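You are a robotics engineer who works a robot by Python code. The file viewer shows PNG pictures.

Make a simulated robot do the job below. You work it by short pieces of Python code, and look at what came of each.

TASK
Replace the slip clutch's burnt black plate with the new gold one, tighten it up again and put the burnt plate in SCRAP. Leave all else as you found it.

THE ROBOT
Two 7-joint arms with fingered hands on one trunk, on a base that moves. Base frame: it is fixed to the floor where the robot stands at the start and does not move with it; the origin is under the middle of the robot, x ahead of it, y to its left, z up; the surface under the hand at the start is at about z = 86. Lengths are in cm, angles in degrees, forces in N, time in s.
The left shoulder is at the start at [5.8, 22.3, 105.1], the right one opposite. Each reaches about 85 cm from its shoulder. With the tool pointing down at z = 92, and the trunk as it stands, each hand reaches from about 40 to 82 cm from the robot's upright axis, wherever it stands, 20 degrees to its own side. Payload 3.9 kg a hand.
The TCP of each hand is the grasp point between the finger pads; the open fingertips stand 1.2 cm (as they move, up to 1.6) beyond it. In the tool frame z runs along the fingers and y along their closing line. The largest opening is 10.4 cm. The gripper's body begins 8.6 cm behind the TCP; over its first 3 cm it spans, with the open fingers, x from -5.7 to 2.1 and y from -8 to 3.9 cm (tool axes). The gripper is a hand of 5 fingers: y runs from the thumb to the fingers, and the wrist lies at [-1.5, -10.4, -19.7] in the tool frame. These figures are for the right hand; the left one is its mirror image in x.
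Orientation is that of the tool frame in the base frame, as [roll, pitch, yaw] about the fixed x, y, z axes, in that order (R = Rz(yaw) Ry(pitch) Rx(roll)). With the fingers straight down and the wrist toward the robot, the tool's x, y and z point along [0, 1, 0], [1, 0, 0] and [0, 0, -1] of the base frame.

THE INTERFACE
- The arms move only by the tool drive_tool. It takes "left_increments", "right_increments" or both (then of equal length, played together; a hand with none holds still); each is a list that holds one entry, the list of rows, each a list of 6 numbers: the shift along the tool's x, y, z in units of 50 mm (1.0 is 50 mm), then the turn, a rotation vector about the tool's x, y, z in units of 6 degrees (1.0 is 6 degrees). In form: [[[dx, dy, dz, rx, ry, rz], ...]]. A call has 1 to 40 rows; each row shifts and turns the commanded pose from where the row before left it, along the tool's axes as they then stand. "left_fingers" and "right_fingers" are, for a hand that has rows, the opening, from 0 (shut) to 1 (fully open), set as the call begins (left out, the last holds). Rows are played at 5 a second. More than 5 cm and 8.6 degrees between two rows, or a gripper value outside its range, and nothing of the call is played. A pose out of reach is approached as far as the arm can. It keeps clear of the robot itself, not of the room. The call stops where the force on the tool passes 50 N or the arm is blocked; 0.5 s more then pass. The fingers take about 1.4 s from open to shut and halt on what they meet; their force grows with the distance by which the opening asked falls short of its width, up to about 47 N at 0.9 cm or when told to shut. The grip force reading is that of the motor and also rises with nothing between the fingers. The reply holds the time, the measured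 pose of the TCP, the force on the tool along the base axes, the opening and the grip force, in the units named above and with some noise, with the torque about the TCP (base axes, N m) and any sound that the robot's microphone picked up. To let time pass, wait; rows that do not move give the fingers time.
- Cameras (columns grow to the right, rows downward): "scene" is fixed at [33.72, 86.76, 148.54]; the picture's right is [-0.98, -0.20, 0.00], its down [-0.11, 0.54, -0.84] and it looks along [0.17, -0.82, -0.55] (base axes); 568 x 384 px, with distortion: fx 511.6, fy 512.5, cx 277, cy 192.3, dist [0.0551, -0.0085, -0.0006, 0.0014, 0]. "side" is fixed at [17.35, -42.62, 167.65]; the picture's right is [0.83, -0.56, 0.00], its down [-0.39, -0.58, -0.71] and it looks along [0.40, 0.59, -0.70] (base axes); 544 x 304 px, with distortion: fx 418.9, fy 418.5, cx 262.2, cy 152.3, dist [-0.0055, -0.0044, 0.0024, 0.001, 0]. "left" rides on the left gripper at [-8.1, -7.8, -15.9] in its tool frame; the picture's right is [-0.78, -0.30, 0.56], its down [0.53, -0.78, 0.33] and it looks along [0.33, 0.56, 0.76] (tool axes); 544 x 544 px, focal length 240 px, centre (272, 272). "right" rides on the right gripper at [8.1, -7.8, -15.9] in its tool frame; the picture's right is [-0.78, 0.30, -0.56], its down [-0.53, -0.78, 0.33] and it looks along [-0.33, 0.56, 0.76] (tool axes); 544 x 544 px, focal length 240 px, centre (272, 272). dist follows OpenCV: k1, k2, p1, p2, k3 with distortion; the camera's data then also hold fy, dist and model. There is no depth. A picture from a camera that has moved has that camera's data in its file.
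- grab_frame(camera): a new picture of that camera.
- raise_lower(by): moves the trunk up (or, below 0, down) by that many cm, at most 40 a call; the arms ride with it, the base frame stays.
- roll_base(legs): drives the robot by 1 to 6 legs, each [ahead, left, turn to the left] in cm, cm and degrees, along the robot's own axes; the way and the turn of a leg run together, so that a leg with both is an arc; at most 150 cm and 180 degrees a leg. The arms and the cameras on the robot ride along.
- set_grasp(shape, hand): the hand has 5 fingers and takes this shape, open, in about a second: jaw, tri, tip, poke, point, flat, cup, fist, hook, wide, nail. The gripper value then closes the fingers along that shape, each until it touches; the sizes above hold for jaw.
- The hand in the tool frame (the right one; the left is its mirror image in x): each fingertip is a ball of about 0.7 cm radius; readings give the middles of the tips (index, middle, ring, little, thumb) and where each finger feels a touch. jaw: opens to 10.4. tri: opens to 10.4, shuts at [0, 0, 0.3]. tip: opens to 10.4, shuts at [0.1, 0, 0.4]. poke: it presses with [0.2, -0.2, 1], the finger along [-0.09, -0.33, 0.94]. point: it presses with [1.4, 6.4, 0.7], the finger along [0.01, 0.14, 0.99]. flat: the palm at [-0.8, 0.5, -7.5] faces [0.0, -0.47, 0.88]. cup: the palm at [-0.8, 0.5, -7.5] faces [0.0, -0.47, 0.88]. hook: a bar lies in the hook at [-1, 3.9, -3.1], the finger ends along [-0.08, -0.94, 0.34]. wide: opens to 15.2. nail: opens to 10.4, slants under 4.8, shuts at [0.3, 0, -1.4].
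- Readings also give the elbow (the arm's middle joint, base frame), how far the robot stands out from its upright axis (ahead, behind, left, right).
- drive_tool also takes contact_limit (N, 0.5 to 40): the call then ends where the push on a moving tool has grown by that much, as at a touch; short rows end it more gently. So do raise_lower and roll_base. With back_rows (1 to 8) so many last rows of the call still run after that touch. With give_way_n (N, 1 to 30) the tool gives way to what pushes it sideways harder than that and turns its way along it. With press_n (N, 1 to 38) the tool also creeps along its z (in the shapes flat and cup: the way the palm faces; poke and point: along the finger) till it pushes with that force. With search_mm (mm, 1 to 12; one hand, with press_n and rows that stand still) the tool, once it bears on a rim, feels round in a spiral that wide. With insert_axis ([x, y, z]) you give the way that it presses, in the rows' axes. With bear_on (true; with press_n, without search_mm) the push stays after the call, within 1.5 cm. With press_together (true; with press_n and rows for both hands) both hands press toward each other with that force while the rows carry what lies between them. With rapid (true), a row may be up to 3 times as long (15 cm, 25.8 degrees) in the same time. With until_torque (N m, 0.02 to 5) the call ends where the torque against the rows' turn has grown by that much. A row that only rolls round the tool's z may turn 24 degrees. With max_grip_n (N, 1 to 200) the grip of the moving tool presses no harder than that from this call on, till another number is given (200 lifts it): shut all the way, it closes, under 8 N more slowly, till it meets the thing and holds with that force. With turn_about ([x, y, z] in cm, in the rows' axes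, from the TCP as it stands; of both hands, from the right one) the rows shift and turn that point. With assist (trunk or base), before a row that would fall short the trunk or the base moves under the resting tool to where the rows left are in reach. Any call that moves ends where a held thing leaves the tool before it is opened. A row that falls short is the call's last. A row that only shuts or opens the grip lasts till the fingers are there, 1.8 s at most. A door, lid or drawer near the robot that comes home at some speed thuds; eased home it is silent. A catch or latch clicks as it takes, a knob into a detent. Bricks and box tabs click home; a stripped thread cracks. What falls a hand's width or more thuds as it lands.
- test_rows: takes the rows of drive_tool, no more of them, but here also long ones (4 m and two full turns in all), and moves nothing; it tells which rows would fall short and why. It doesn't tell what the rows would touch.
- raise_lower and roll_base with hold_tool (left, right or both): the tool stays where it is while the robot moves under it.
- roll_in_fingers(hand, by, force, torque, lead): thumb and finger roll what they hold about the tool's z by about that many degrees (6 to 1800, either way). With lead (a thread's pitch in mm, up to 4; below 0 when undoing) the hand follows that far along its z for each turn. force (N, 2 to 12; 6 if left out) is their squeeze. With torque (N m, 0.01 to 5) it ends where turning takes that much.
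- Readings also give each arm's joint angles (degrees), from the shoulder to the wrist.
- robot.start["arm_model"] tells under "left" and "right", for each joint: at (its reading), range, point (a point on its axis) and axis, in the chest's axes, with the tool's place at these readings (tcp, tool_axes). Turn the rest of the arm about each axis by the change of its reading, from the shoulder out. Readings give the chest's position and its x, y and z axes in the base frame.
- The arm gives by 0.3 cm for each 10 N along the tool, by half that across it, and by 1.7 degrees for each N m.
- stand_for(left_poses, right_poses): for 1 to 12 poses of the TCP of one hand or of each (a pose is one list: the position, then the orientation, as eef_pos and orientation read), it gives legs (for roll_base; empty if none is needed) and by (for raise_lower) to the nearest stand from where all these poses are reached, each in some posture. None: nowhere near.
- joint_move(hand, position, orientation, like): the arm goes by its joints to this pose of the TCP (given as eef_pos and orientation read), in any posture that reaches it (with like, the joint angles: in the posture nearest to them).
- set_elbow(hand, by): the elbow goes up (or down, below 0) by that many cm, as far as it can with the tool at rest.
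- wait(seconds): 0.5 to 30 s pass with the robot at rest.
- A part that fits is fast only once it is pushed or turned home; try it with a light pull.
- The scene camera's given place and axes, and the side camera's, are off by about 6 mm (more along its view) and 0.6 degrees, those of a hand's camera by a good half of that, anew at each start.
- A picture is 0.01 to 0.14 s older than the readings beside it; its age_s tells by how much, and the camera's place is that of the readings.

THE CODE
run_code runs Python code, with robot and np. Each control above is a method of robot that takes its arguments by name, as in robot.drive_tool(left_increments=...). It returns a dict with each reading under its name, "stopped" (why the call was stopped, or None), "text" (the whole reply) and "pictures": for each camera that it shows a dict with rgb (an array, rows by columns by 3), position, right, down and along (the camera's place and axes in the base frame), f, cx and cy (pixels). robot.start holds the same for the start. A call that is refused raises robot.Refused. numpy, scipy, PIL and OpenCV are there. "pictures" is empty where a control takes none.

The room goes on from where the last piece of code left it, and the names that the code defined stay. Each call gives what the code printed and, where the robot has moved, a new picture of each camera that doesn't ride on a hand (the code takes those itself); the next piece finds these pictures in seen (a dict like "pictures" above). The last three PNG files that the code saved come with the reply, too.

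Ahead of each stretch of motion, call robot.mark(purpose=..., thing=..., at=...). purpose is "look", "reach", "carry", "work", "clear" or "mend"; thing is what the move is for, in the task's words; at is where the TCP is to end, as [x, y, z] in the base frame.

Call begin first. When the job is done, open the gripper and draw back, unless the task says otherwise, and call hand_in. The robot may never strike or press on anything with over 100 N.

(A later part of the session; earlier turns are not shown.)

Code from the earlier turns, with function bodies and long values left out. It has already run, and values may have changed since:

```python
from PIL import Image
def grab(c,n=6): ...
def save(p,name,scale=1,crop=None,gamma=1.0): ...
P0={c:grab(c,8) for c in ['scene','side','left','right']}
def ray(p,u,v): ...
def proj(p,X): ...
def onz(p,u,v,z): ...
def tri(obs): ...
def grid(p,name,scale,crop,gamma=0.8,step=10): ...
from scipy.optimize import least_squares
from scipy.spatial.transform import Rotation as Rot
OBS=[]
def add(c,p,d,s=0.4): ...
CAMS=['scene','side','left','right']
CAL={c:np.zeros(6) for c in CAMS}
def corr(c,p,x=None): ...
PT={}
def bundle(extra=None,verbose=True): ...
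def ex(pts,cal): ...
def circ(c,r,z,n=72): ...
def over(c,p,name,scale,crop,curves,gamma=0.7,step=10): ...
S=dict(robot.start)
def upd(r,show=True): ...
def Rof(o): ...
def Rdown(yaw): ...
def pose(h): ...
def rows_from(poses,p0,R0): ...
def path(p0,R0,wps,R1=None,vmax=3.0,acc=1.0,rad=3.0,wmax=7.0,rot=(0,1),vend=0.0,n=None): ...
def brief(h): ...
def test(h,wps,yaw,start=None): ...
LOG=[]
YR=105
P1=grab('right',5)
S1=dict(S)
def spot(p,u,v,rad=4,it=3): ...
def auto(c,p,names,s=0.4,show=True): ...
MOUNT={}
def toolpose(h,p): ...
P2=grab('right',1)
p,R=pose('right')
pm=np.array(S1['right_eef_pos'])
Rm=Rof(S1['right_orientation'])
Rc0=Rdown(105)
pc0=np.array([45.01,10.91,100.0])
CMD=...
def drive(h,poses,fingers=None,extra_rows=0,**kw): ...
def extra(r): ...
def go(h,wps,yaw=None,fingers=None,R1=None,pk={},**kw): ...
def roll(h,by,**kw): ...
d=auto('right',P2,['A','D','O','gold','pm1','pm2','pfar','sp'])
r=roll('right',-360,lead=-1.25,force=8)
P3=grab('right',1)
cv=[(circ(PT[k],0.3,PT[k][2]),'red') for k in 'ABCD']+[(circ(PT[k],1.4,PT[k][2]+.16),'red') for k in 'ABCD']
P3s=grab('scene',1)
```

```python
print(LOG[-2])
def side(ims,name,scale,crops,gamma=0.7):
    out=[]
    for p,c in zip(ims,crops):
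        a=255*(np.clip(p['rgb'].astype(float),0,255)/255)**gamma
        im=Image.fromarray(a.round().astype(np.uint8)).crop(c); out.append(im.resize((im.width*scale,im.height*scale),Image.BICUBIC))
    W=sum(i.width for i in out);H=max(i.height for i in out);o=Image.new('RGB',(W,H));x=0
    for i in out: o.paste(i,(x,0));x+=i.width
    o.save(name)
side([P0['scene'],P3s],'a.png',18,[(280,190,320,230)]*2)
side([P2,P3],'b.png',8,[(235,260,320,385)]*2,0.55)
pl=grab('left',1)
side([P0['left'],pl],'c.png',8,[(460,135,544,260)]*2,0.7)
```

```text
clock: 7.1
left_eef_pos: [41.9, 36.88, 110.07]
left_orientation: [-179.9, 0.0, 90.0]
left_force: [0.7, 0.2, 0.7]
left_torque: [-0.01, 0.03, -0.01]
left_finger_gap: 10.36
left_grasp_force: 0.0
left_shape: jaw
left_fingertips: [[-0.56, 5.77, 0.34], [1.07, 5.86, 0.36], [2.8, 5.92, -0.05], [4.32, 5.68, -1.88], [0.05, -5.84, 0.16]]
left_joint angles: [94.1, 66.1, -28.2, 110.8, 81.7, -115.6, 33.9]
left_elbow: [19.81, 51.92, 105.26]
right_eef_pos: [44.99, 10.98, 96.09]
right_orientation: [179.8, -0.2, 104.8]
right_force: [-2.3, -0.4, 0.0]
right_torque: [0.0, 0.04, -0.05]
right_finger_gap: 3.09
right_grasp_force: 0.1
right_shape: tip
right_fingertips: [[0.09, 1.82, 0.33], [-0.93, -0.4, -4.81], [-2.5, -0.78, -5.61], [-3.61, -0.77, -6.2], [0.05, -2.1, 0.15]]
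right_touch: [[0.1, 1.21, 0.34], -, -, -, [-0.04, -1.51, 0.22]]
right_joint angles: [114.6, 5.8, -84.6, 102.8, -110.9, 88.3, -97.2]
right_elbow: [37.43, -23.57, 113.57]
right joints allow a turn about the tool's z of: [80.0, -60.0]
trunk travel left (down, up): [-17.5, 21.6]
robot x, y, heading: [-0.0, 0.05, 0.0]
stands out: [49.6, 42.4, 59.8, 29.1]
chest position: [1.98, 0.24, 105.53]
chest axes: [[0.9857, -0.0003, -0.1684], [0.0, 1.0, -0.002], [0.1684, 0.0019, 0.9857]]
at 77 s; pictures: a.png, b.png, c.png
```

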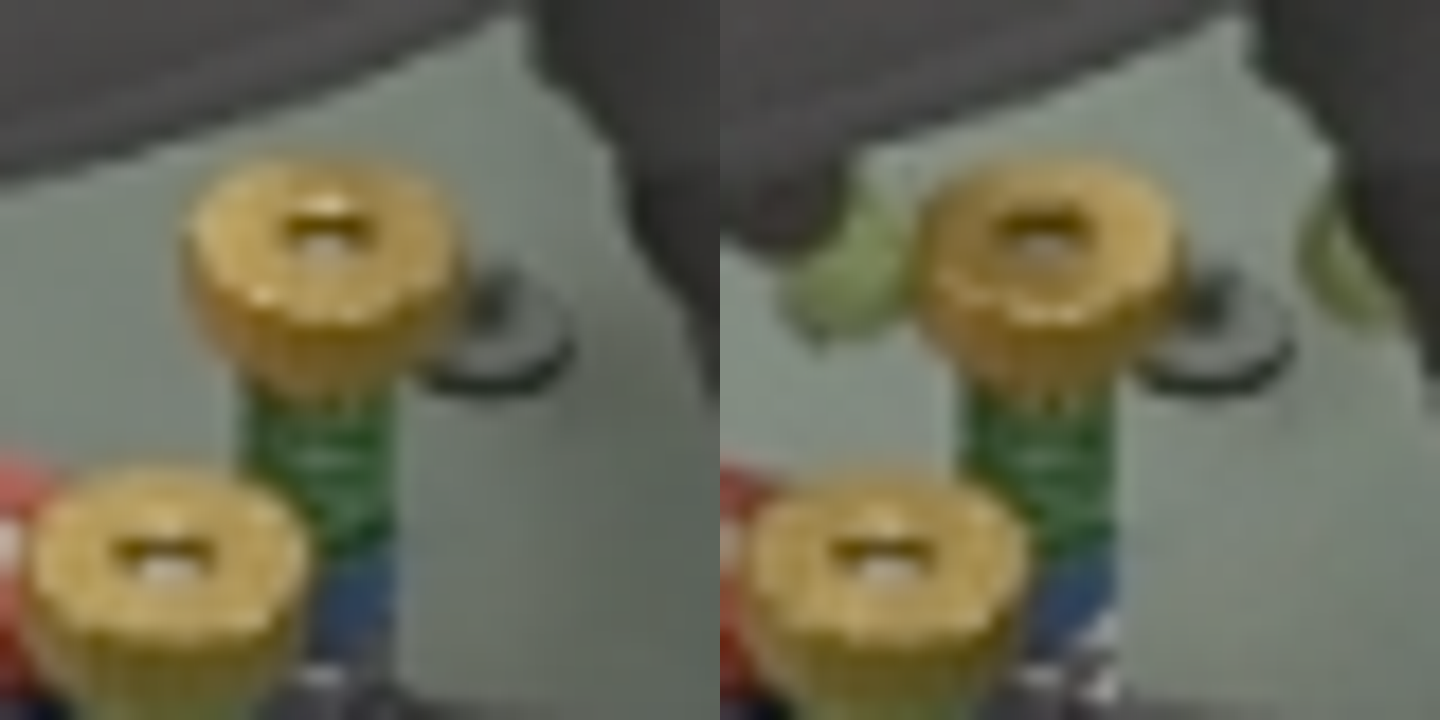

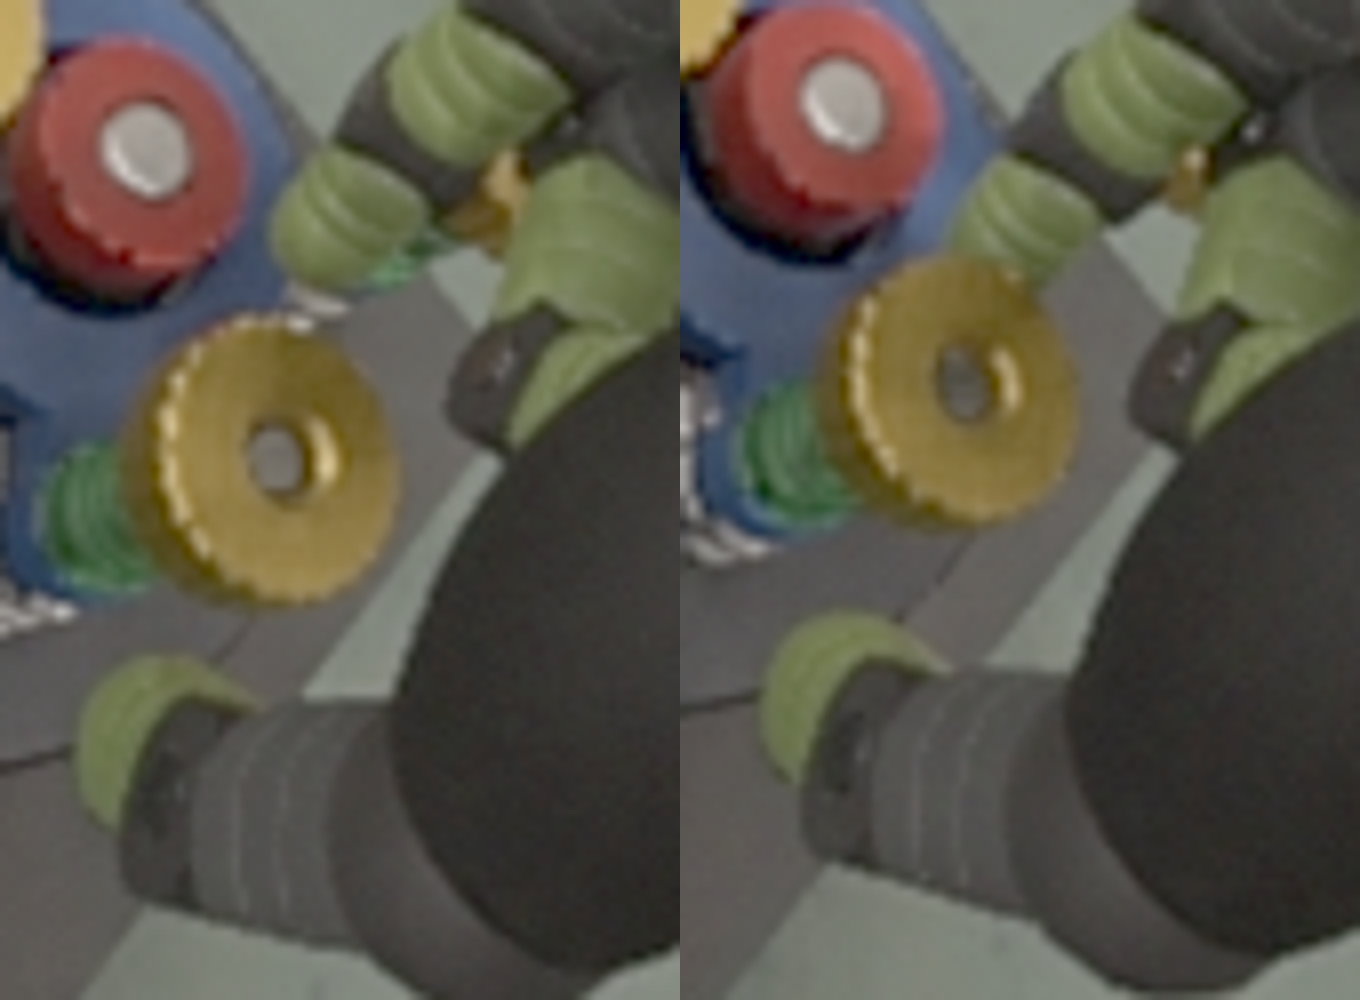

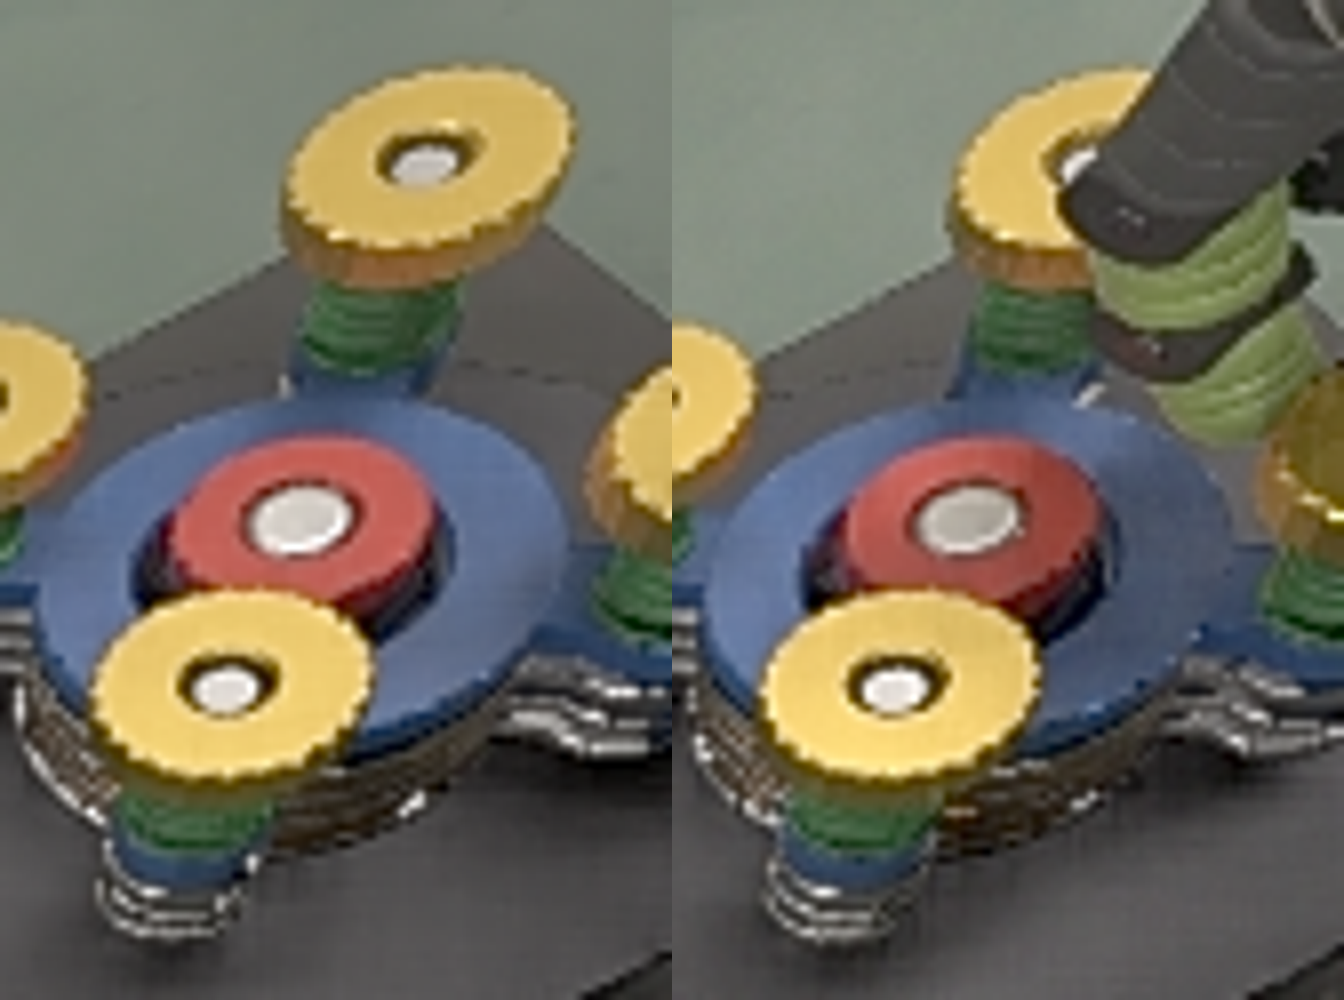

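```python
CMD['right']=pose('right')
robot.mark(purpose='mend',thing='first thumb nut: centre and grip it again',at=[44.95,10.95,96.0])
r=go('right',[[44.95,10.95,96.0]],YR,0.40,pk=dict(n=4))
def tips(h): print('    tips',S[h+'_fingertips'][0],S[h+'_fingertips'][4],'touch',[l for l in S['text'].split('\n') if l.startswith(h+'_touch')],[l for l in S['text'].split('\n') if l.startswith(h+'_mean')])
tips('right')
def grip(h,f,n=None,rows=1,**kw):
    if n is not None: kw['max_grip_n']=n
    r=drive(h,[],f,extra_rows=rows,**kw); tips(h); return r
r=grip('right',0.0,20,rows=3)
P4=grab('right',1); print(toolpose('right',P4))
over('right',P4,'b.png',6,(150,210,330,400),cv)
```

```text
right t 78.2 pos [45.06, 11.06, 96.08] ori [-179.7, -0.2, 105.3] F [-1.2, -0.6, 0.4] T [0.01, -0.01, -0.01] gap 4.2 grip 0.1 stopped None
    err [0.11 0.11 0.08]
    tips [0.0, 2.77, 0.44] [0.03, -2.95, 0.35] touch [] []
right t 80.4 pos [45.08, 11.01, 96.07] ori [-179.9, -0.1, 105.2] F [1.1, -0.1, -0.5] T [-0.01, -0.05, -0.03] gap 2.17 grip 19.6 stopped None
    err [0.13 0.06 0.07]
    tips [-0.02, 1.5, 0.44] [0.13, -2.21, 0.25] touch ['right_touch: [[0.1, 1.07, 0.45], -, -, -, [-0.01, -1.66, 0.21]]'] ['right_mean force: [0.69, -0.14, 0.16]']
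(array([44.96379132, 10.95650839, 96.02485363]), array([-1.79928534e+02, -1.66690253e-01,  1.05143796e+02]))
at 80 s; pictures: scene, side, b.png
```

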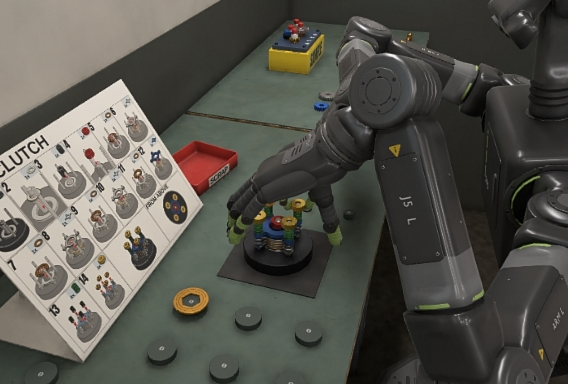

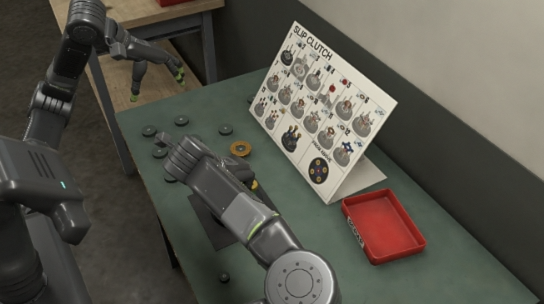

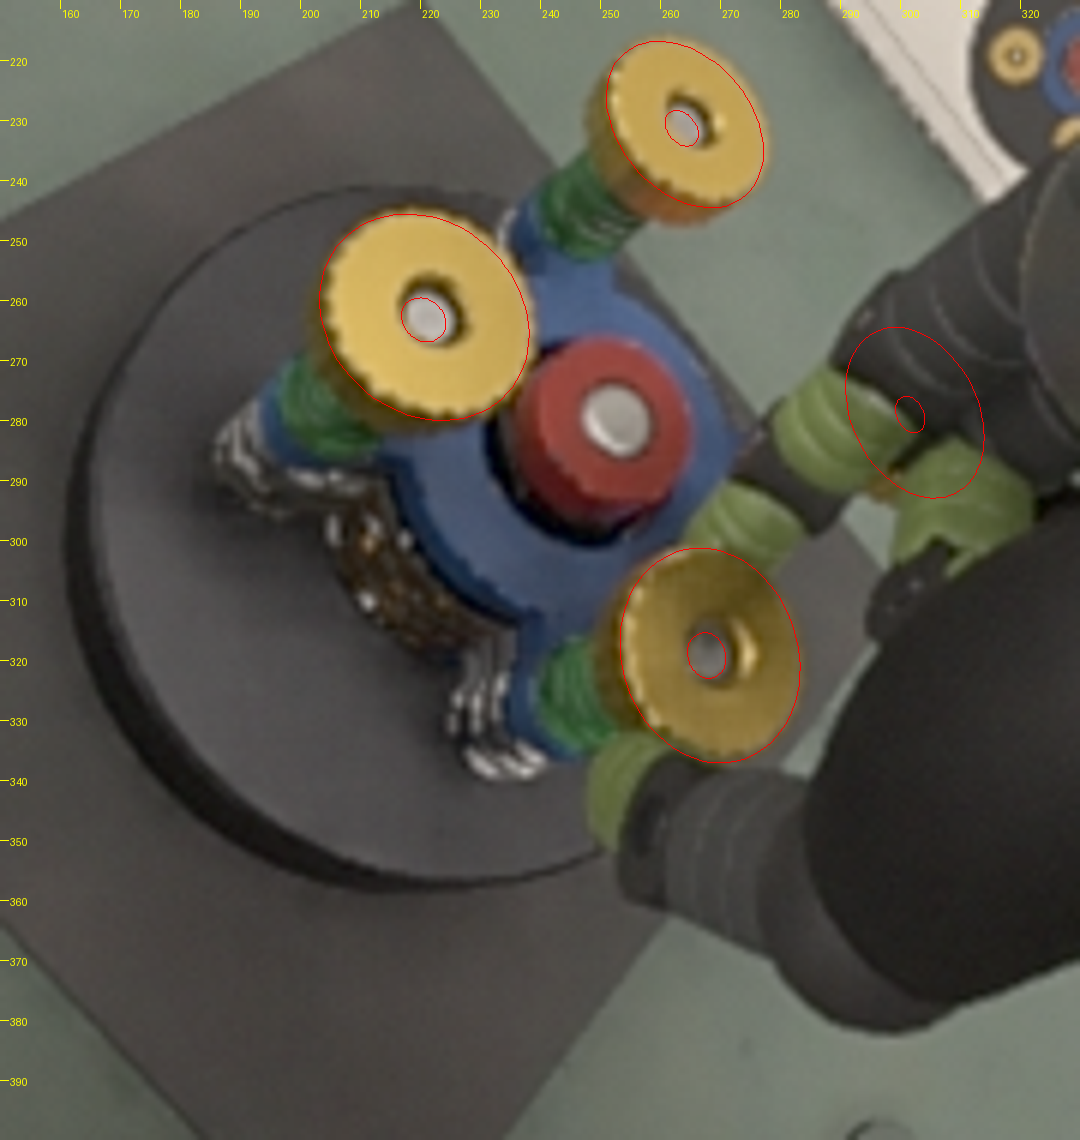

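```python
def touches(h):
    import re
    l=[l for l in S['text'].split('\n') if l.startswith(h+'_touch')]
    if not l: return None
    return [np.array(eval(m)) for m in re.findall(r'\[-?[\d.]+, -?[\d.]+, -?[\d.]+\]',l[0])]
print(touches('right'))
GRIPOBS=[('right',P4,dict(S),'C',np.mean(touches('right'),0))]
def yawof(R): return np.degrees(np.arctan2(R[1,0],R[0,0]))
def turn(h,dyaw,off,n,dz=0,fingers=None,**kw):
    p0,R0=CMD[h]; off=np.array([off[0],off[1],0.]); c=p0+R0@off
    ps=[]
    fs=np.arange(1,n+1)/n if np.isscalar(n) else np.cumsum(n)/np.sum(n)
    for f in fs:
        R=Rot.from_euler('z',dyaw*f,degrees=True).as_matrix()@R0
        ps.append((c-R@off+[0,0,dz*f],R))
    r=drive(h,ps,fingers,**kw); tips(h); return r
robot.mark(purpose='work',thing='first thumb nut: break it loose',at=[45.0,11.0,96.1])
r=turn('right',15,(0.045,-0.25),5,until_torque=0.5)
P5=grab('right',1)
side([P4,P5],'b.png',8,[(235,270,320,365)]*2,0.55)
```

```text
[array([0.1 , 1.07, 0.45]), array([-0.01, -1.66,  0.21])]
right t 81.8 pos [44.91, 11.28, 96.02] ori [180.0, -0.1, 119.9] F [0.2, 2.3, -0.6] T [0.02, -0.05, -0.08] gap 2.16 grip 20.4 stopped None
    err [-0.03  0.27  0.02]
    tips [0.12, 1.39, 0.4] [0.15, -2.14, 0.16] touch ['right_touch: [[-0.02, 1.06, 0.36], -, -, -, [0.01, -1.62, 0.23]]'] []
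at 82 s; pictures: scene, side, b.png
```

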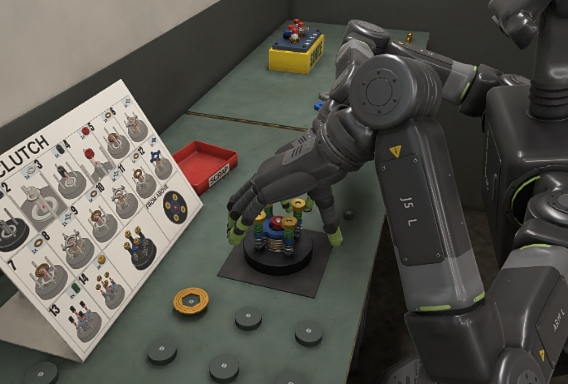

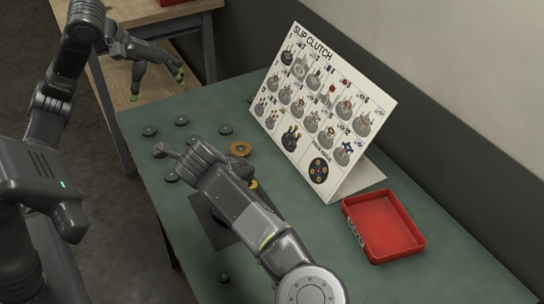

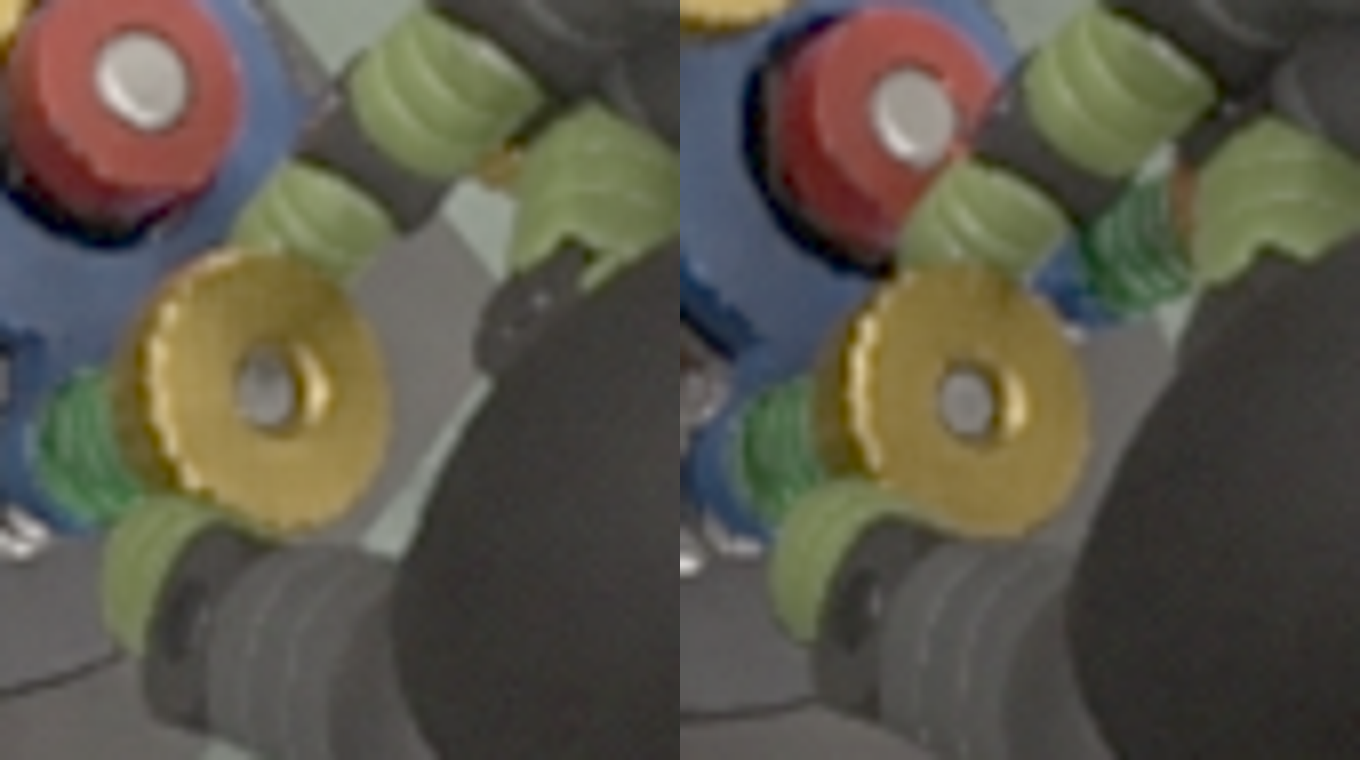

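```python
r=turn('right',36,(0.045,-0.25),6,dz=0.02,until_torque=0.5)
print(r['text'])
P6=grab('right',1); print(toolpose('right',P6))
P6s=grab('scene',1)
side([P0['scene'],P6s],'a.png',18,[(280,190,320,230)]*2)
over('right',P6,'b.png',6,(150,210,330,400),cv)
```

```text
right t 83.4 pos [44.49, 11.38, 96.04] ori [179.8, -0.3, 156.1] F [-5.6, 4.4, 0.6] T [0.06, -0.03, -0.19] gap 2.09 grip 20.0 stopped None
    err [-0.35  0.24  0.02]
    tips [0.12, 1.39, 0.4] [0.42, -1.99, 0.11] touch ['right_touch: [[0.03, 0.98, 0.41], -, -, -, [0.24, -1.61, 0.13]]'] []
clock: 83.4
left_eef_pos: [42.0, 36.96, 110.16]
left_orientation: [-179.9, 0.0, 90.0]
left_force: [0.1, 0.0, 0.3]
left_torque: [0.02, 0.0, 0.0]
left_finger_gap: 10.36
left_grasp_force: 0.1
left_shape: jaw
left_fingertips: [[-0.56, 5.77, 0.34], [1.07, 5.86, 0.36], [2.8, 5.92, -0.05], [4.32, 5.68, -1.88], [0.05, -5.84, 0.16]]
left_joint angles: [94.2, 66.0, -28.3, 110.8, 81.7, -115.6, 33.9]
left_elbow: [19.97, 51.64, 105.36]
right_eef_pos: [44.49, 11.38, 96.04]
right_orientation: [179.8, -0.3, 156.1]
right_force: [-5.6, 4.4, 0.6]
right_torque: [0.06, -0.03, -0.19]
right_finger_gap: 2.09
right_grasp_force: 20.0
right_shape: tip
right_fingertips: [[0.12, 1.39, 0.4], [-0.99, -0.18, -5.9], [-2.52, -0.41, -6.48], [-3.61, -0.54, -7.02], [0.42, -1.99, 0.11]]
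right_touch: [[0.03, 0.98, 0.41], -, -, -, [0.24, -1.61, 0.13]]
right_joint angles: [107.8, 14.5, -79.9, 98.8, -93.0, 65.5, -158.4]
right_elbow: [37.55, -28.87, 109.84]
right joints allow a turn about the tool's z of: [130.0, 0.0]
trunk travel left (down, up): [-17.4, 21.7]
robot x, y, heading: [-0.01, 0.05, 0.0]
stands out: [51.3, 42.4, 59.9, 34.2]
chest position: [1.86, 0.28, 105.65]
chest axes: [[0.9857, -0.0004, -0.1684], [-0.0001, 1.0, -0.0026], [0.1684, 0.0026, 0.9857]]
(array([44.41104708, 11.35818422, 96.06993094]), array([179.8382226 ,  -0.21760338, 156.10551665]))
at 83 s; pictures: scene, side, a.png, b.png
```

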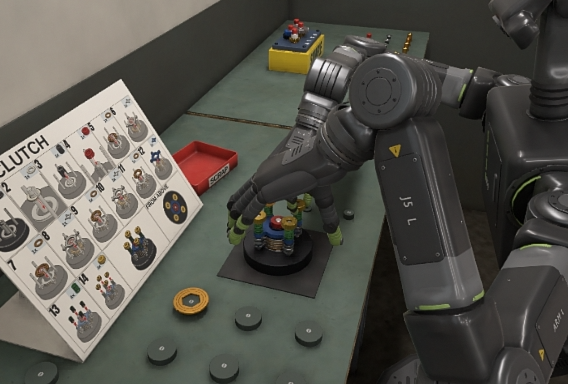

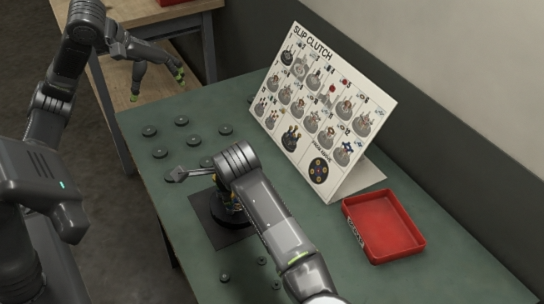

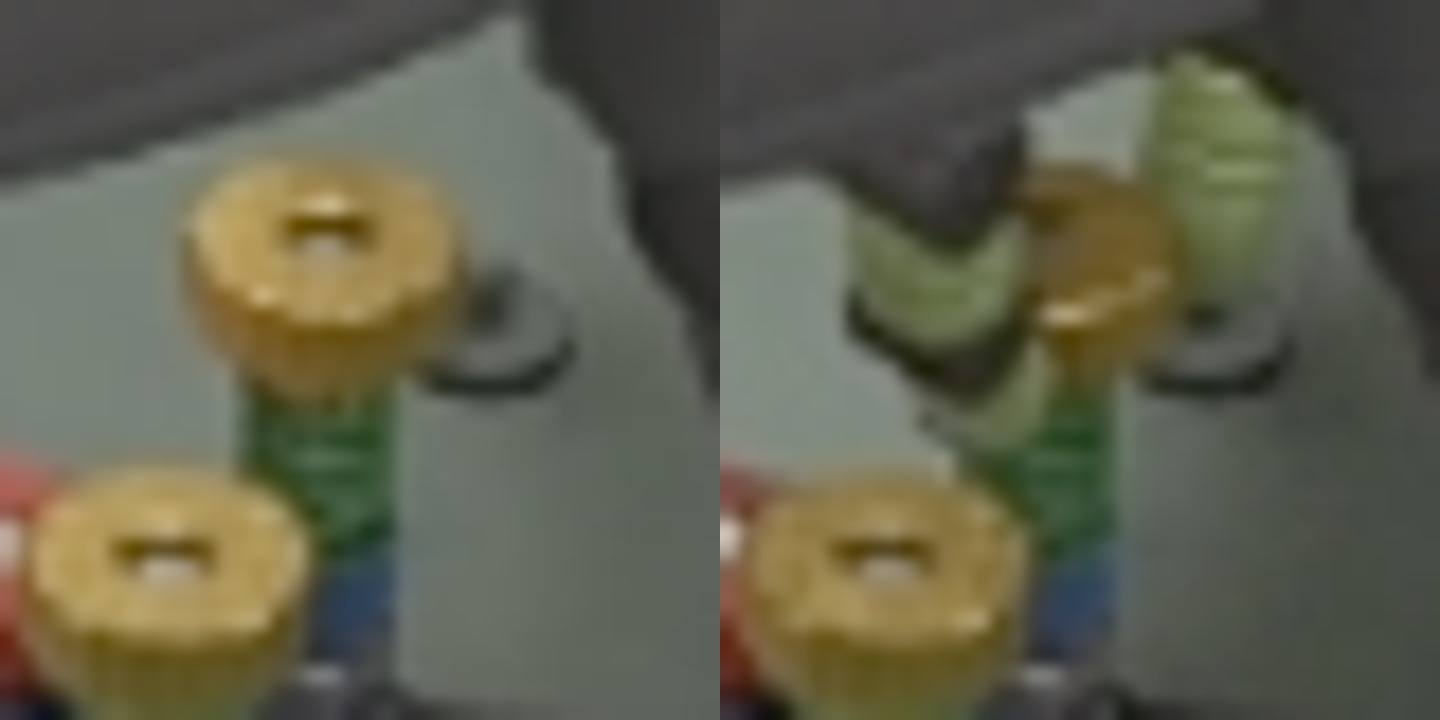

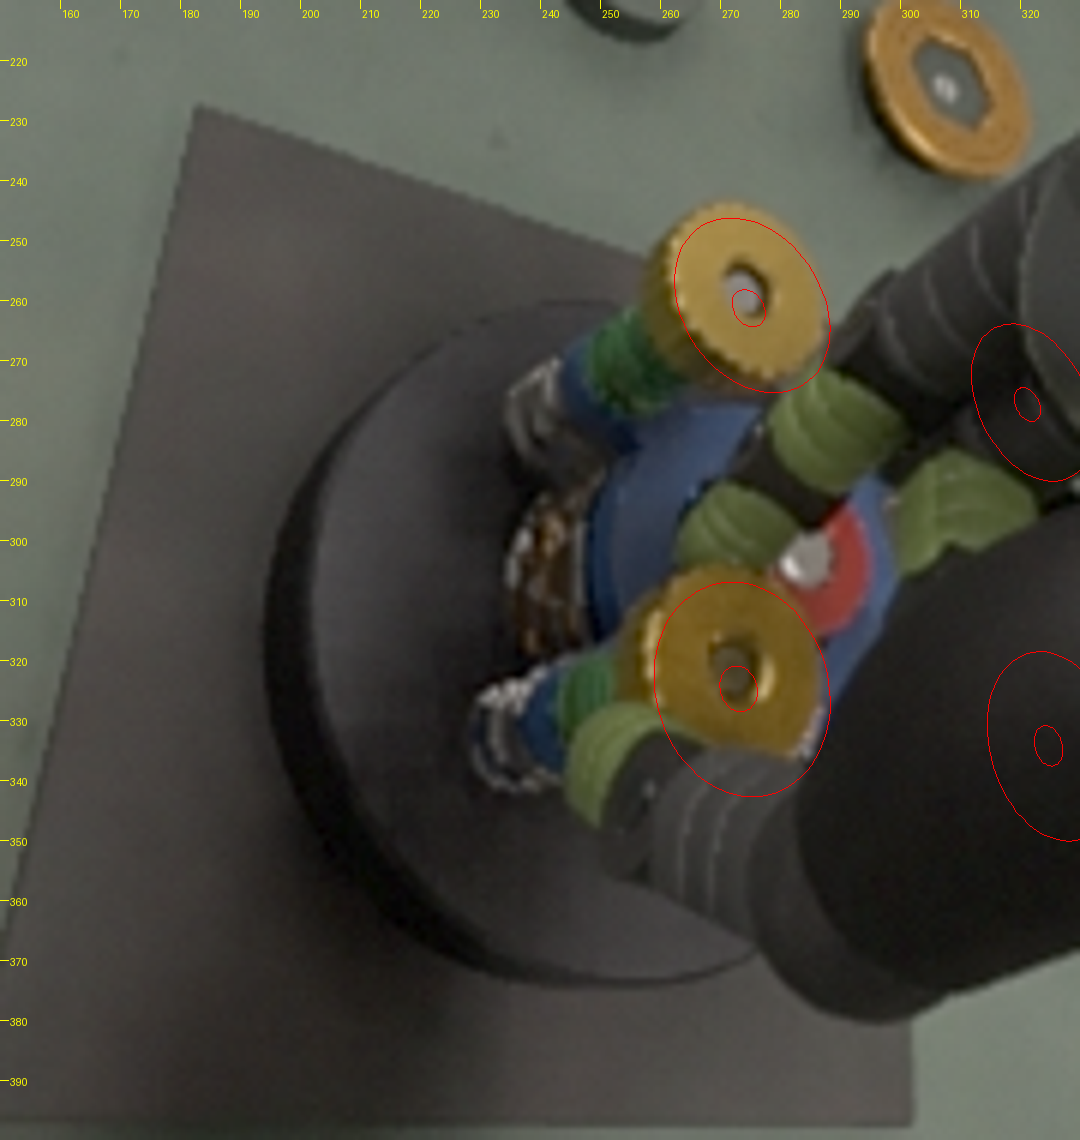

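```python
from scipy.ndimage import map_coordinates
def sample(c,p,X,cal=True):
    q=corr(c,p) if cal else p
    uv=proj(q,X.reshape(-1,3)); a=p['rgb'].astype(float)
    return np.stack([map_coordinates(a[...,k],[uv[:,1]-.5,uv[:,0]-.5],order=3,mode='nearest') for k in range(3)],1).reshape(X.shape[:-1]+(3,))
def ortho(c,p,ctr,z,half=2.0,n=400):
    g=np.linspace(half,-half,n); xx,yy=np.meshgrid(g,g,indexing='ij')
    return sample(c,p,np.stack([ctr[0]+xx,ctr[1]+yy,np.full_like(xx,z)],-1))
ims=[ortho('right',p,PT['C'],PT['C'][2]+.16) for p in (P0['right'],P2,P3,P4,P5,P6)]
a=np.vstack([np.hstack(ims[:3]),np.hstack(ims[3:])])
save({'rgb':a},'a.png',1,gamma=0.7)
```

```text
at 83 s; pictures: a.png
```

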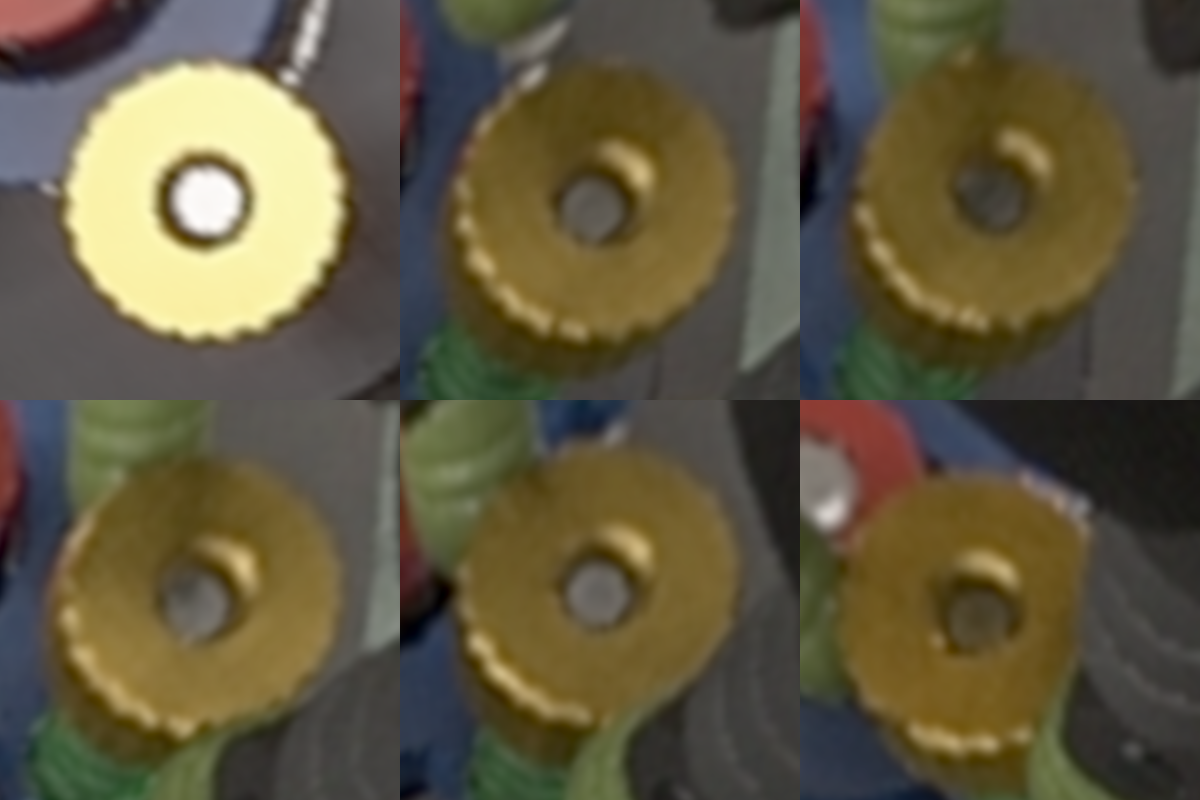

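```python
r=grip('right',0.42,rows=2)
print(CMD['right'][0])
CMD['right']=(pose('right')[0],CMD['right'][1])
NUT=np.array([44.80,10.95])
def tcp_for(c,off,yaw,z):
    o=Rdown(yaw)@np.array([off[0],off[1],0]); return np.array([c[0]-o[0],c[1]-o[1],z])
r=go('right',[tcp_for(NUT,(0.03,-0.22),70,96.0)],70,pk=dict(wmax=8.0))
P7=grab('right',1); print(toolpose('right',P7))
ims=[ortho('right',p,PT['C'],PT['C'][2]+.16) for p in (P2,P7)]
save({'rgb':np.hstack(ims)},'a.png',1.5,gamma=0.7)
over('right',P7,'b.png',6,(150,210,330,400),cv)
```

```text
right t 86.0 pos [44.51, 11.36, 96.03] ori [179.9, 0.0, 156.1] F [0.3, 0.1, 0.5] T [0.01, 0.01, 0.01] gap 4.19 grip 0.0 stopped None
    err [-0.33  0.22  0.01]
    tips [0.04, 2.89, 0.42] [0.04, -3.07, 0.26] touch [] ['right_mean force: [-2.9, 1.19, -0.12]']
[44.83966539 11.13884512 96.02      ]
right t 89.3 pos [45.37, 10.49, 96.02] ori [179.8, 0.0, 70.0] F [-0.4, -0.7, 0.9] T [-0.01, 0.01, -0.03] gap 4.43 grip 0.0 stopped None
    err [ 0.37 -0.36  0.02]
(array([45.23441037, 10.61569455, 96.05035442]), array([1.79775694e+02, 1.95502901e-02, 6.99858246e+01]))
at 89 s; pictures: scene, side, a.png, b.png
```

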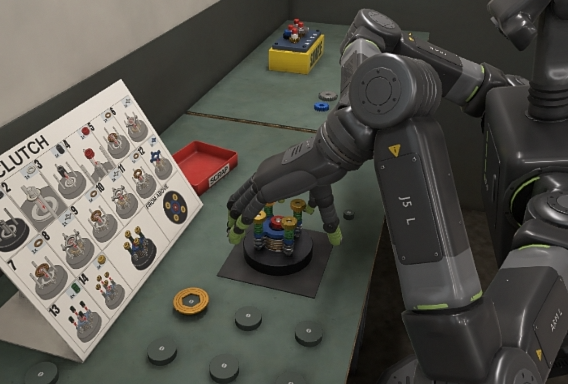

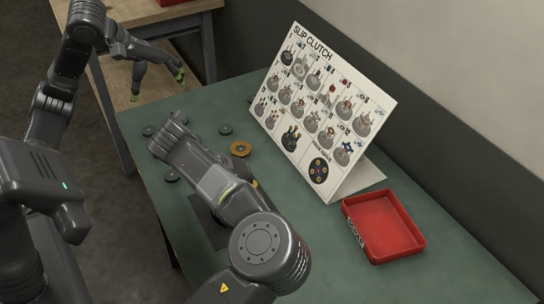

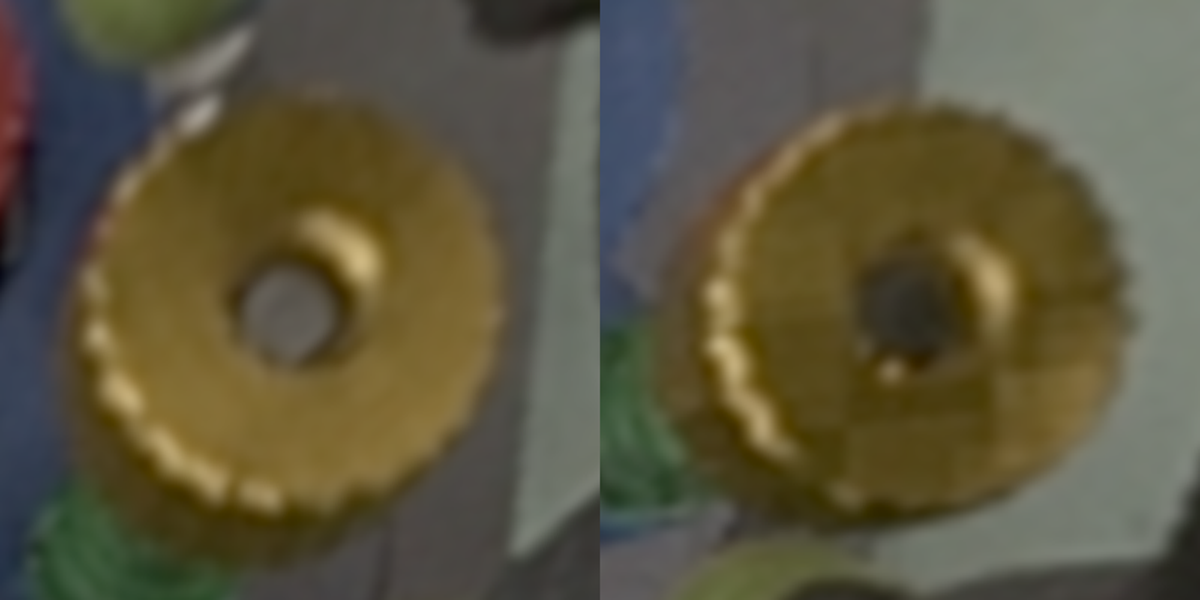

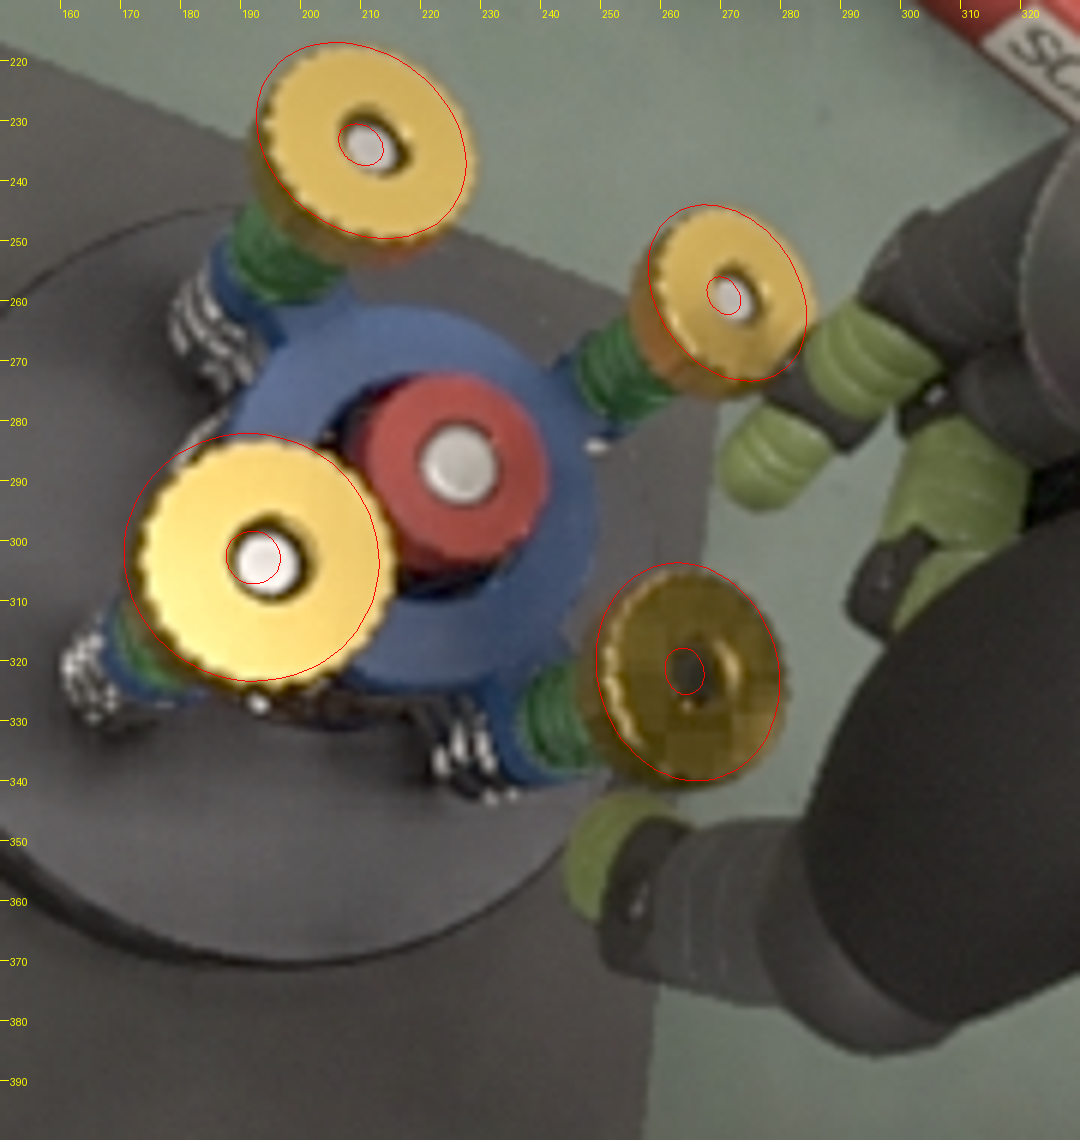

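```python
CMD['right']=(CMD['right'][0]+np.array([0.33,-0.22,0]),CMD['right'][1])
for p,names in ((P4,['A','D','O','gold','pm1','pm2','pfar','sp']),(P5,['A','D','gold','pm1','pm2','pfar','sp','pn1']),(P6,['gold','pm1','pm2','pn1','pn2','sp']),(P7,['A','B','D','O','gold','sp'])):
    d=auto('right',p,names); add('right',p,d); print()
import inspect
JIT=np.array([.07,.07,.07,.08,.08,.08])
def bundle(extra=None,verbose=True):
    names=sorted({o[2] for o in OBS})
    names=[n for n in names if sum(o[2]==n for o in OBS)>=2]
    X0=[PT[n] if n in PT else tri([(corr(o[0],o[1]),o[3],o[4]) for o in OBS if o[2]==n])[0] for n in names]
    pics={}
    for o in OBS:
        if o[2] in names: pics.setdefault(id(o[1]),(o[0],o[1],[]))[2].append(o)
    pl=list(pics.values())
    hp=[i for i,q in enumerate(pl) if q[0] in('left','right')]
    def f(x,det=False):
        cal={c:x[6*i:6*i+6] for i,c in enumerate(CAMS)}
        pts={n:x[24+3*i:27+3*i] for i,n in enumerate(names)}
        jit=x[24+3*len(names):].reshape(-1,6)
        r=[];D=[]
        for i,(c,p,os_) in enumerate(pl):
            q=corr(c,p,cal[c]+(jit[hp.index(i)] if i in hp else 0))
            uv=proj(q,np.array([pts[o[2]] for o in os_]))
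            e=uv-np.array([[o[3],o[4]] for o in os_])
            r.append((e/np.array([o[5] for o in os_])[:,None]).ravel())
            D.append((c,np.round(jit[hp.index(i)],2).tolist() if i in hp else '',round(float(np.abs(e).max()),2),os_[int(np.abs(e).max(1).argmax())][2]))
        for c in CAMS:
            s=[.4,.4,.7,.4,.4,.4] if c in('scene','side') else [.2,.2,.3,.25,.25,.25]
            r.append(cal[c]/s)
        r.append((jit/JIT).ravel())
        if extra: r.append(np.ravel(extra(pts,cal)))
        return (cal,pts,D) if det else np.concatenate(r)
    x0=np.concatenate([CAL[c] for c in CAMS]+X0+[np.zeros(6*len(hp))])
    s=least_squares(f,x0,loss='soft_l1',f_scale=2)
    cal,pts,D=f(s.x,True)
    CAL.update(cal);PT.update(pts)
    if verbose:
        for c in CAMS: print(c,np.round(cal[c],2))
        print({n:np.round(pts[n],2).tolist() for n in names})
        for d in D: print(d)
    return s
def ex(pts,cal):
    r=[]
    for g in (['pm1','pm2','pm3','pn1','pn2','pfar','pbeh','gold'],['A','B','C','D'],['mpp','mmp','mmm']):
        z=np.array([pts[n][2] for n in g]); r+=list((z-z.mean())/0.02)
    N=np.linalg.norm
    r+=[(N(pts[a]-pts[b])-8)/0.02 for a,b in('AC','BD')]+[(N(pts[a]-pts[b])-8/2**.5)/0.02 for a,b in('AB','BC','CD','DA')]
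    r+=list((np.mean([pts[k] for k in 'ABCD'],0)-pts['O'])[:2]/0.02)
    r+=[(N(pts[a]-pts[b])-10)/0.02 for a,b in(('pm1','pm2'),('pm2','pm3'),('pn1','pn2'),('pn1','pm1'),('gold','pm1'),('gold','pfar'))]
    return r
s=bundle(ex)
```

```text
A [263.7 231.4] [ 0.78 -0.32]
D [220.6 263.3] [ 0.56 -0.08]
O [252.  280.7] [ 0.08 -0.66]
gold [188.  153.6] [ 0.32 -0.61]
pm1 [113.6 175.2] [ 0.28 -0.79]
pm2 [44.2 93.4] [ 0.27 -1.11]
pfar [135.4  88.1] [ 0.3  -1.06]
sp [256.1 494.6] [0.76 0.49]

A [283.  241.4] [ 2.11 -1.12]
D [236.3 258.2] [ 1.42 -0.59]
gold [231.  169.8] [ 0.96 -0.77]
pm1 [163.4 173.9] [ 1.1  -1.08]
pm2 [127.4 102.7] [ 0.67 -1.25]
pfar [200.2 111.5] [ 1.01 -0.91]
sp [218.6 517.9] [0.57 1.35]
pn1 [ 55.7 180.1] [ 0.14 -1.21]

gold [308.4 226.5] [-0.69 -1.74]
pm1 [257.1 202.7] [-0.8  -1.97]
pm2 [261.  156.1] [-0.96 -2.18]
pn1 [189.8 171.2] [-1.04 -2.03]
pn2 [202.1 121.7] [-0.61 -1.98]
sp [104.5 514.8] [-1.91 -2.21]

A [210.2 234.1] [1.42 0.94]
B [270.7 259.3] [1.53 0.73]
D [192.2 302.9] [1.57 1.7 ]
O [224.8 287. ] [1.31 0.57]
gold [ 40.5 156.1] [0.54 0.91]
sp [308.8 424.6] [2.08 0.92]

scene [ 0.33 -0.15  0.07  0.06  0.1  -0.46]
side [ 0.09  0.08  0.   -0.1   0.13  0.3 ]
left [ 0.06  0.24 -0.37 -0.15  0.13  0.02]
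right [ 0.06  0.    0.15 -0.16 -0.1   0.39]
{'A': [50.92, 15.97, 96.1], 'B': [50.35, 10.35, 96.1], 'C': [44.72, 10.92, 96.11], 'D': [45.29, 16.56, 96.09], 'O': [47.82, 13.46, 93.73], 'bl': [70.86, 43.6, 86.12], 'br': [66.48, 1.76, 86.44], 'gold': [59.13, 29.67, 87.07], 'mmm': [37.61, 5.76, 86.0], 'mmp': [39.42, 23.55, 85.99], 'mpp': [57.25, 21.76, 86.0], 'pbeh': [74.98, 47.13, 87.06], 'pfar': [60.16, 39.61, 87.07], 'pm1': [49.18, 30.69, 87.07], 'pm2': [50.26, 40.62, 87.05], 'pm3': [51.24, 50.58, 87.06], 'pn1': [39.23, 31.74, 87.06], 'pn2': [40.27, 41.68, 87.06], 'sp': [35.86, -1.13, 87.05]}
('left', [0.01, 0.03, -0.02, -0.02, 0.01, 0.0], 0.27, 'bl')
('side', '', 0.4, 'mmp')
('scene', '', 0.52, 'sp')
('right', [-0.05, 0.0, -0.01, 0.01, -0.01, -0.0], 0.3, 'mpp')
('right', [0.05, -0.0, -0.05, -0.01, 0.01, 0.03], 0.48, 'bl')
('right', [0.04, -0.01, -0.05, -0.0, -0.01, -0.01], 0.31, 'O')
('right', [-0.01, 0.0, -0.0, -0.01, -0.01, -0.03], 0.36, 'O')
('right', [-0.09, 0.01, 0.06, 0.05, -0.04, -0.05], 0.58, 'A')
('right', [0.06, 0.02, 0.01, -0.03, 0.06, 0.04], 0.37, 'pm2')
('right', [0.01, -0.03, 0.04, -0.01, 0.0, 0.06], 0.31, 'sp')
at 89 s; pictures: none, as the robot has not moved
```

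```python
MOUNT['right']=(np.array([8.1,-7.8,-15.9]),MOUNT['right'][1]); MOUNT['left']=(np.array([-8.1,-7.8,-15.9]),MOUNT['left'][1])
MARKS=['A','B','C','D','O','gold','pm1','pm2','pm3','pfar','pn1','pn2','sp']
def loc(h,p,names=None,show=False):
    """picture with its pose corrected on known marks; also the tool pose that goes with it"""
    names=names or MARKS
    q=corr(h,p); d={}
    g=p['rgb'].astype(float).min(2)
    for n in names:
        u,v=proj(q,PT[n])[0]
        if not(8<u<536 and 8<v<536) or (PT[n]-q['position'])@q['along']<5: continue
        dist=np.linalg.norm(PT[n]-q['position']); rad=max(3.5,{'O':0.85}.get(n,0.55)*240/dist)
        uu,vv=spot(p,u,v,rad,4)
        if not np.isfinite(uu): continue
        c=p['rgb'][int(vv),int(uu)].astype(float)
        if np.hypot(uu-u,vv-v)<3.5 and c.min()>110 and c.max()-c.min()<30: d[n]=(uu,vv)
    ns=list(d); X=np.array([PT[n] for n in ns]); U=np.array([d[n] for n in ns])
    if len(ns)==0: x=np.zeros(6); e=[]
    else:
        f=lambda x: np.r_[((proj(corr(h,p,CAL[h]+x),X)-U)/0.25).ravel(),x/np.array([.07,.07,.07,.06,.06,.06])]
        x=least_squares(f,np.zeros(6),loss='soft_l1',f_scale=1.5).x; e=np.round(proj(corr(h,p,CAL[h]+x),X)-U,1).tolist()
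    if show: print('   loc',np.round(x,2),dict(zip(ns,e)))
    pj=corr(h,p,x); pj['marks']=d
    tp,to=toolpose(h,pj)
    return pj,tp,Rof(to)
for p in (P2,P4,P5,P6,P7):
    pj,tp,tR=loc('right',p,show=True); print(np.round(tp,2),'C in tool',np.round(tR.T@(PT['C']-tp),2))
```

```text
loc [ 0.03 -0.01  0.    0.    0.01  0.  ] {'D': [0.0, -0.0]}
[44.94 10.96 95.85] C in tool [ 0.01 -0.22 -0.26]
   loc [-0.02 -0.   -0.    0.   -0.01 -0.  ] {'A': [-0.1, -0.1], 'D': [0.0, 0.0]}
[45.03 10.99 96.  ] C in tool [ 0.01 -0.31 -0.11]
   loc [-0.11 -0.02  0.08 -0.01  0.    0.03] {'D': [-0.1, 0.1], 'gold': [-0.3, -0.2], 'pn1': [-0.3, 0.1], 'pn2': [1.0, -0.1]}
[44.93 11.3  95.96] C in tool [-0.23 -0.37 -0.14]
   loc [ 0.1   0.03  0.04 -0.02  0.04  0.02] {'pm2': [0.2, 0.2], 'pm3': [0.1, 0.0], 'pfar': [-0.2, -0.2]}
[44.56 11.4  96.07] C in tool [-0.35 -0.37 -0.04]
   loc [ 0.01 -0.03  0.04 -0.01 -0.    0.01] {'A': [-0.0, -0.1], 'B': [-0.0, 0.1], 'D': [0.1, -0.2], 'O': [-0.1, 0.3]}
[45.34 10.57 96.02] C in tool [ 0.12 -0.7  -0.09]
at 89 s; pictures: none, as the robot has not moved
```

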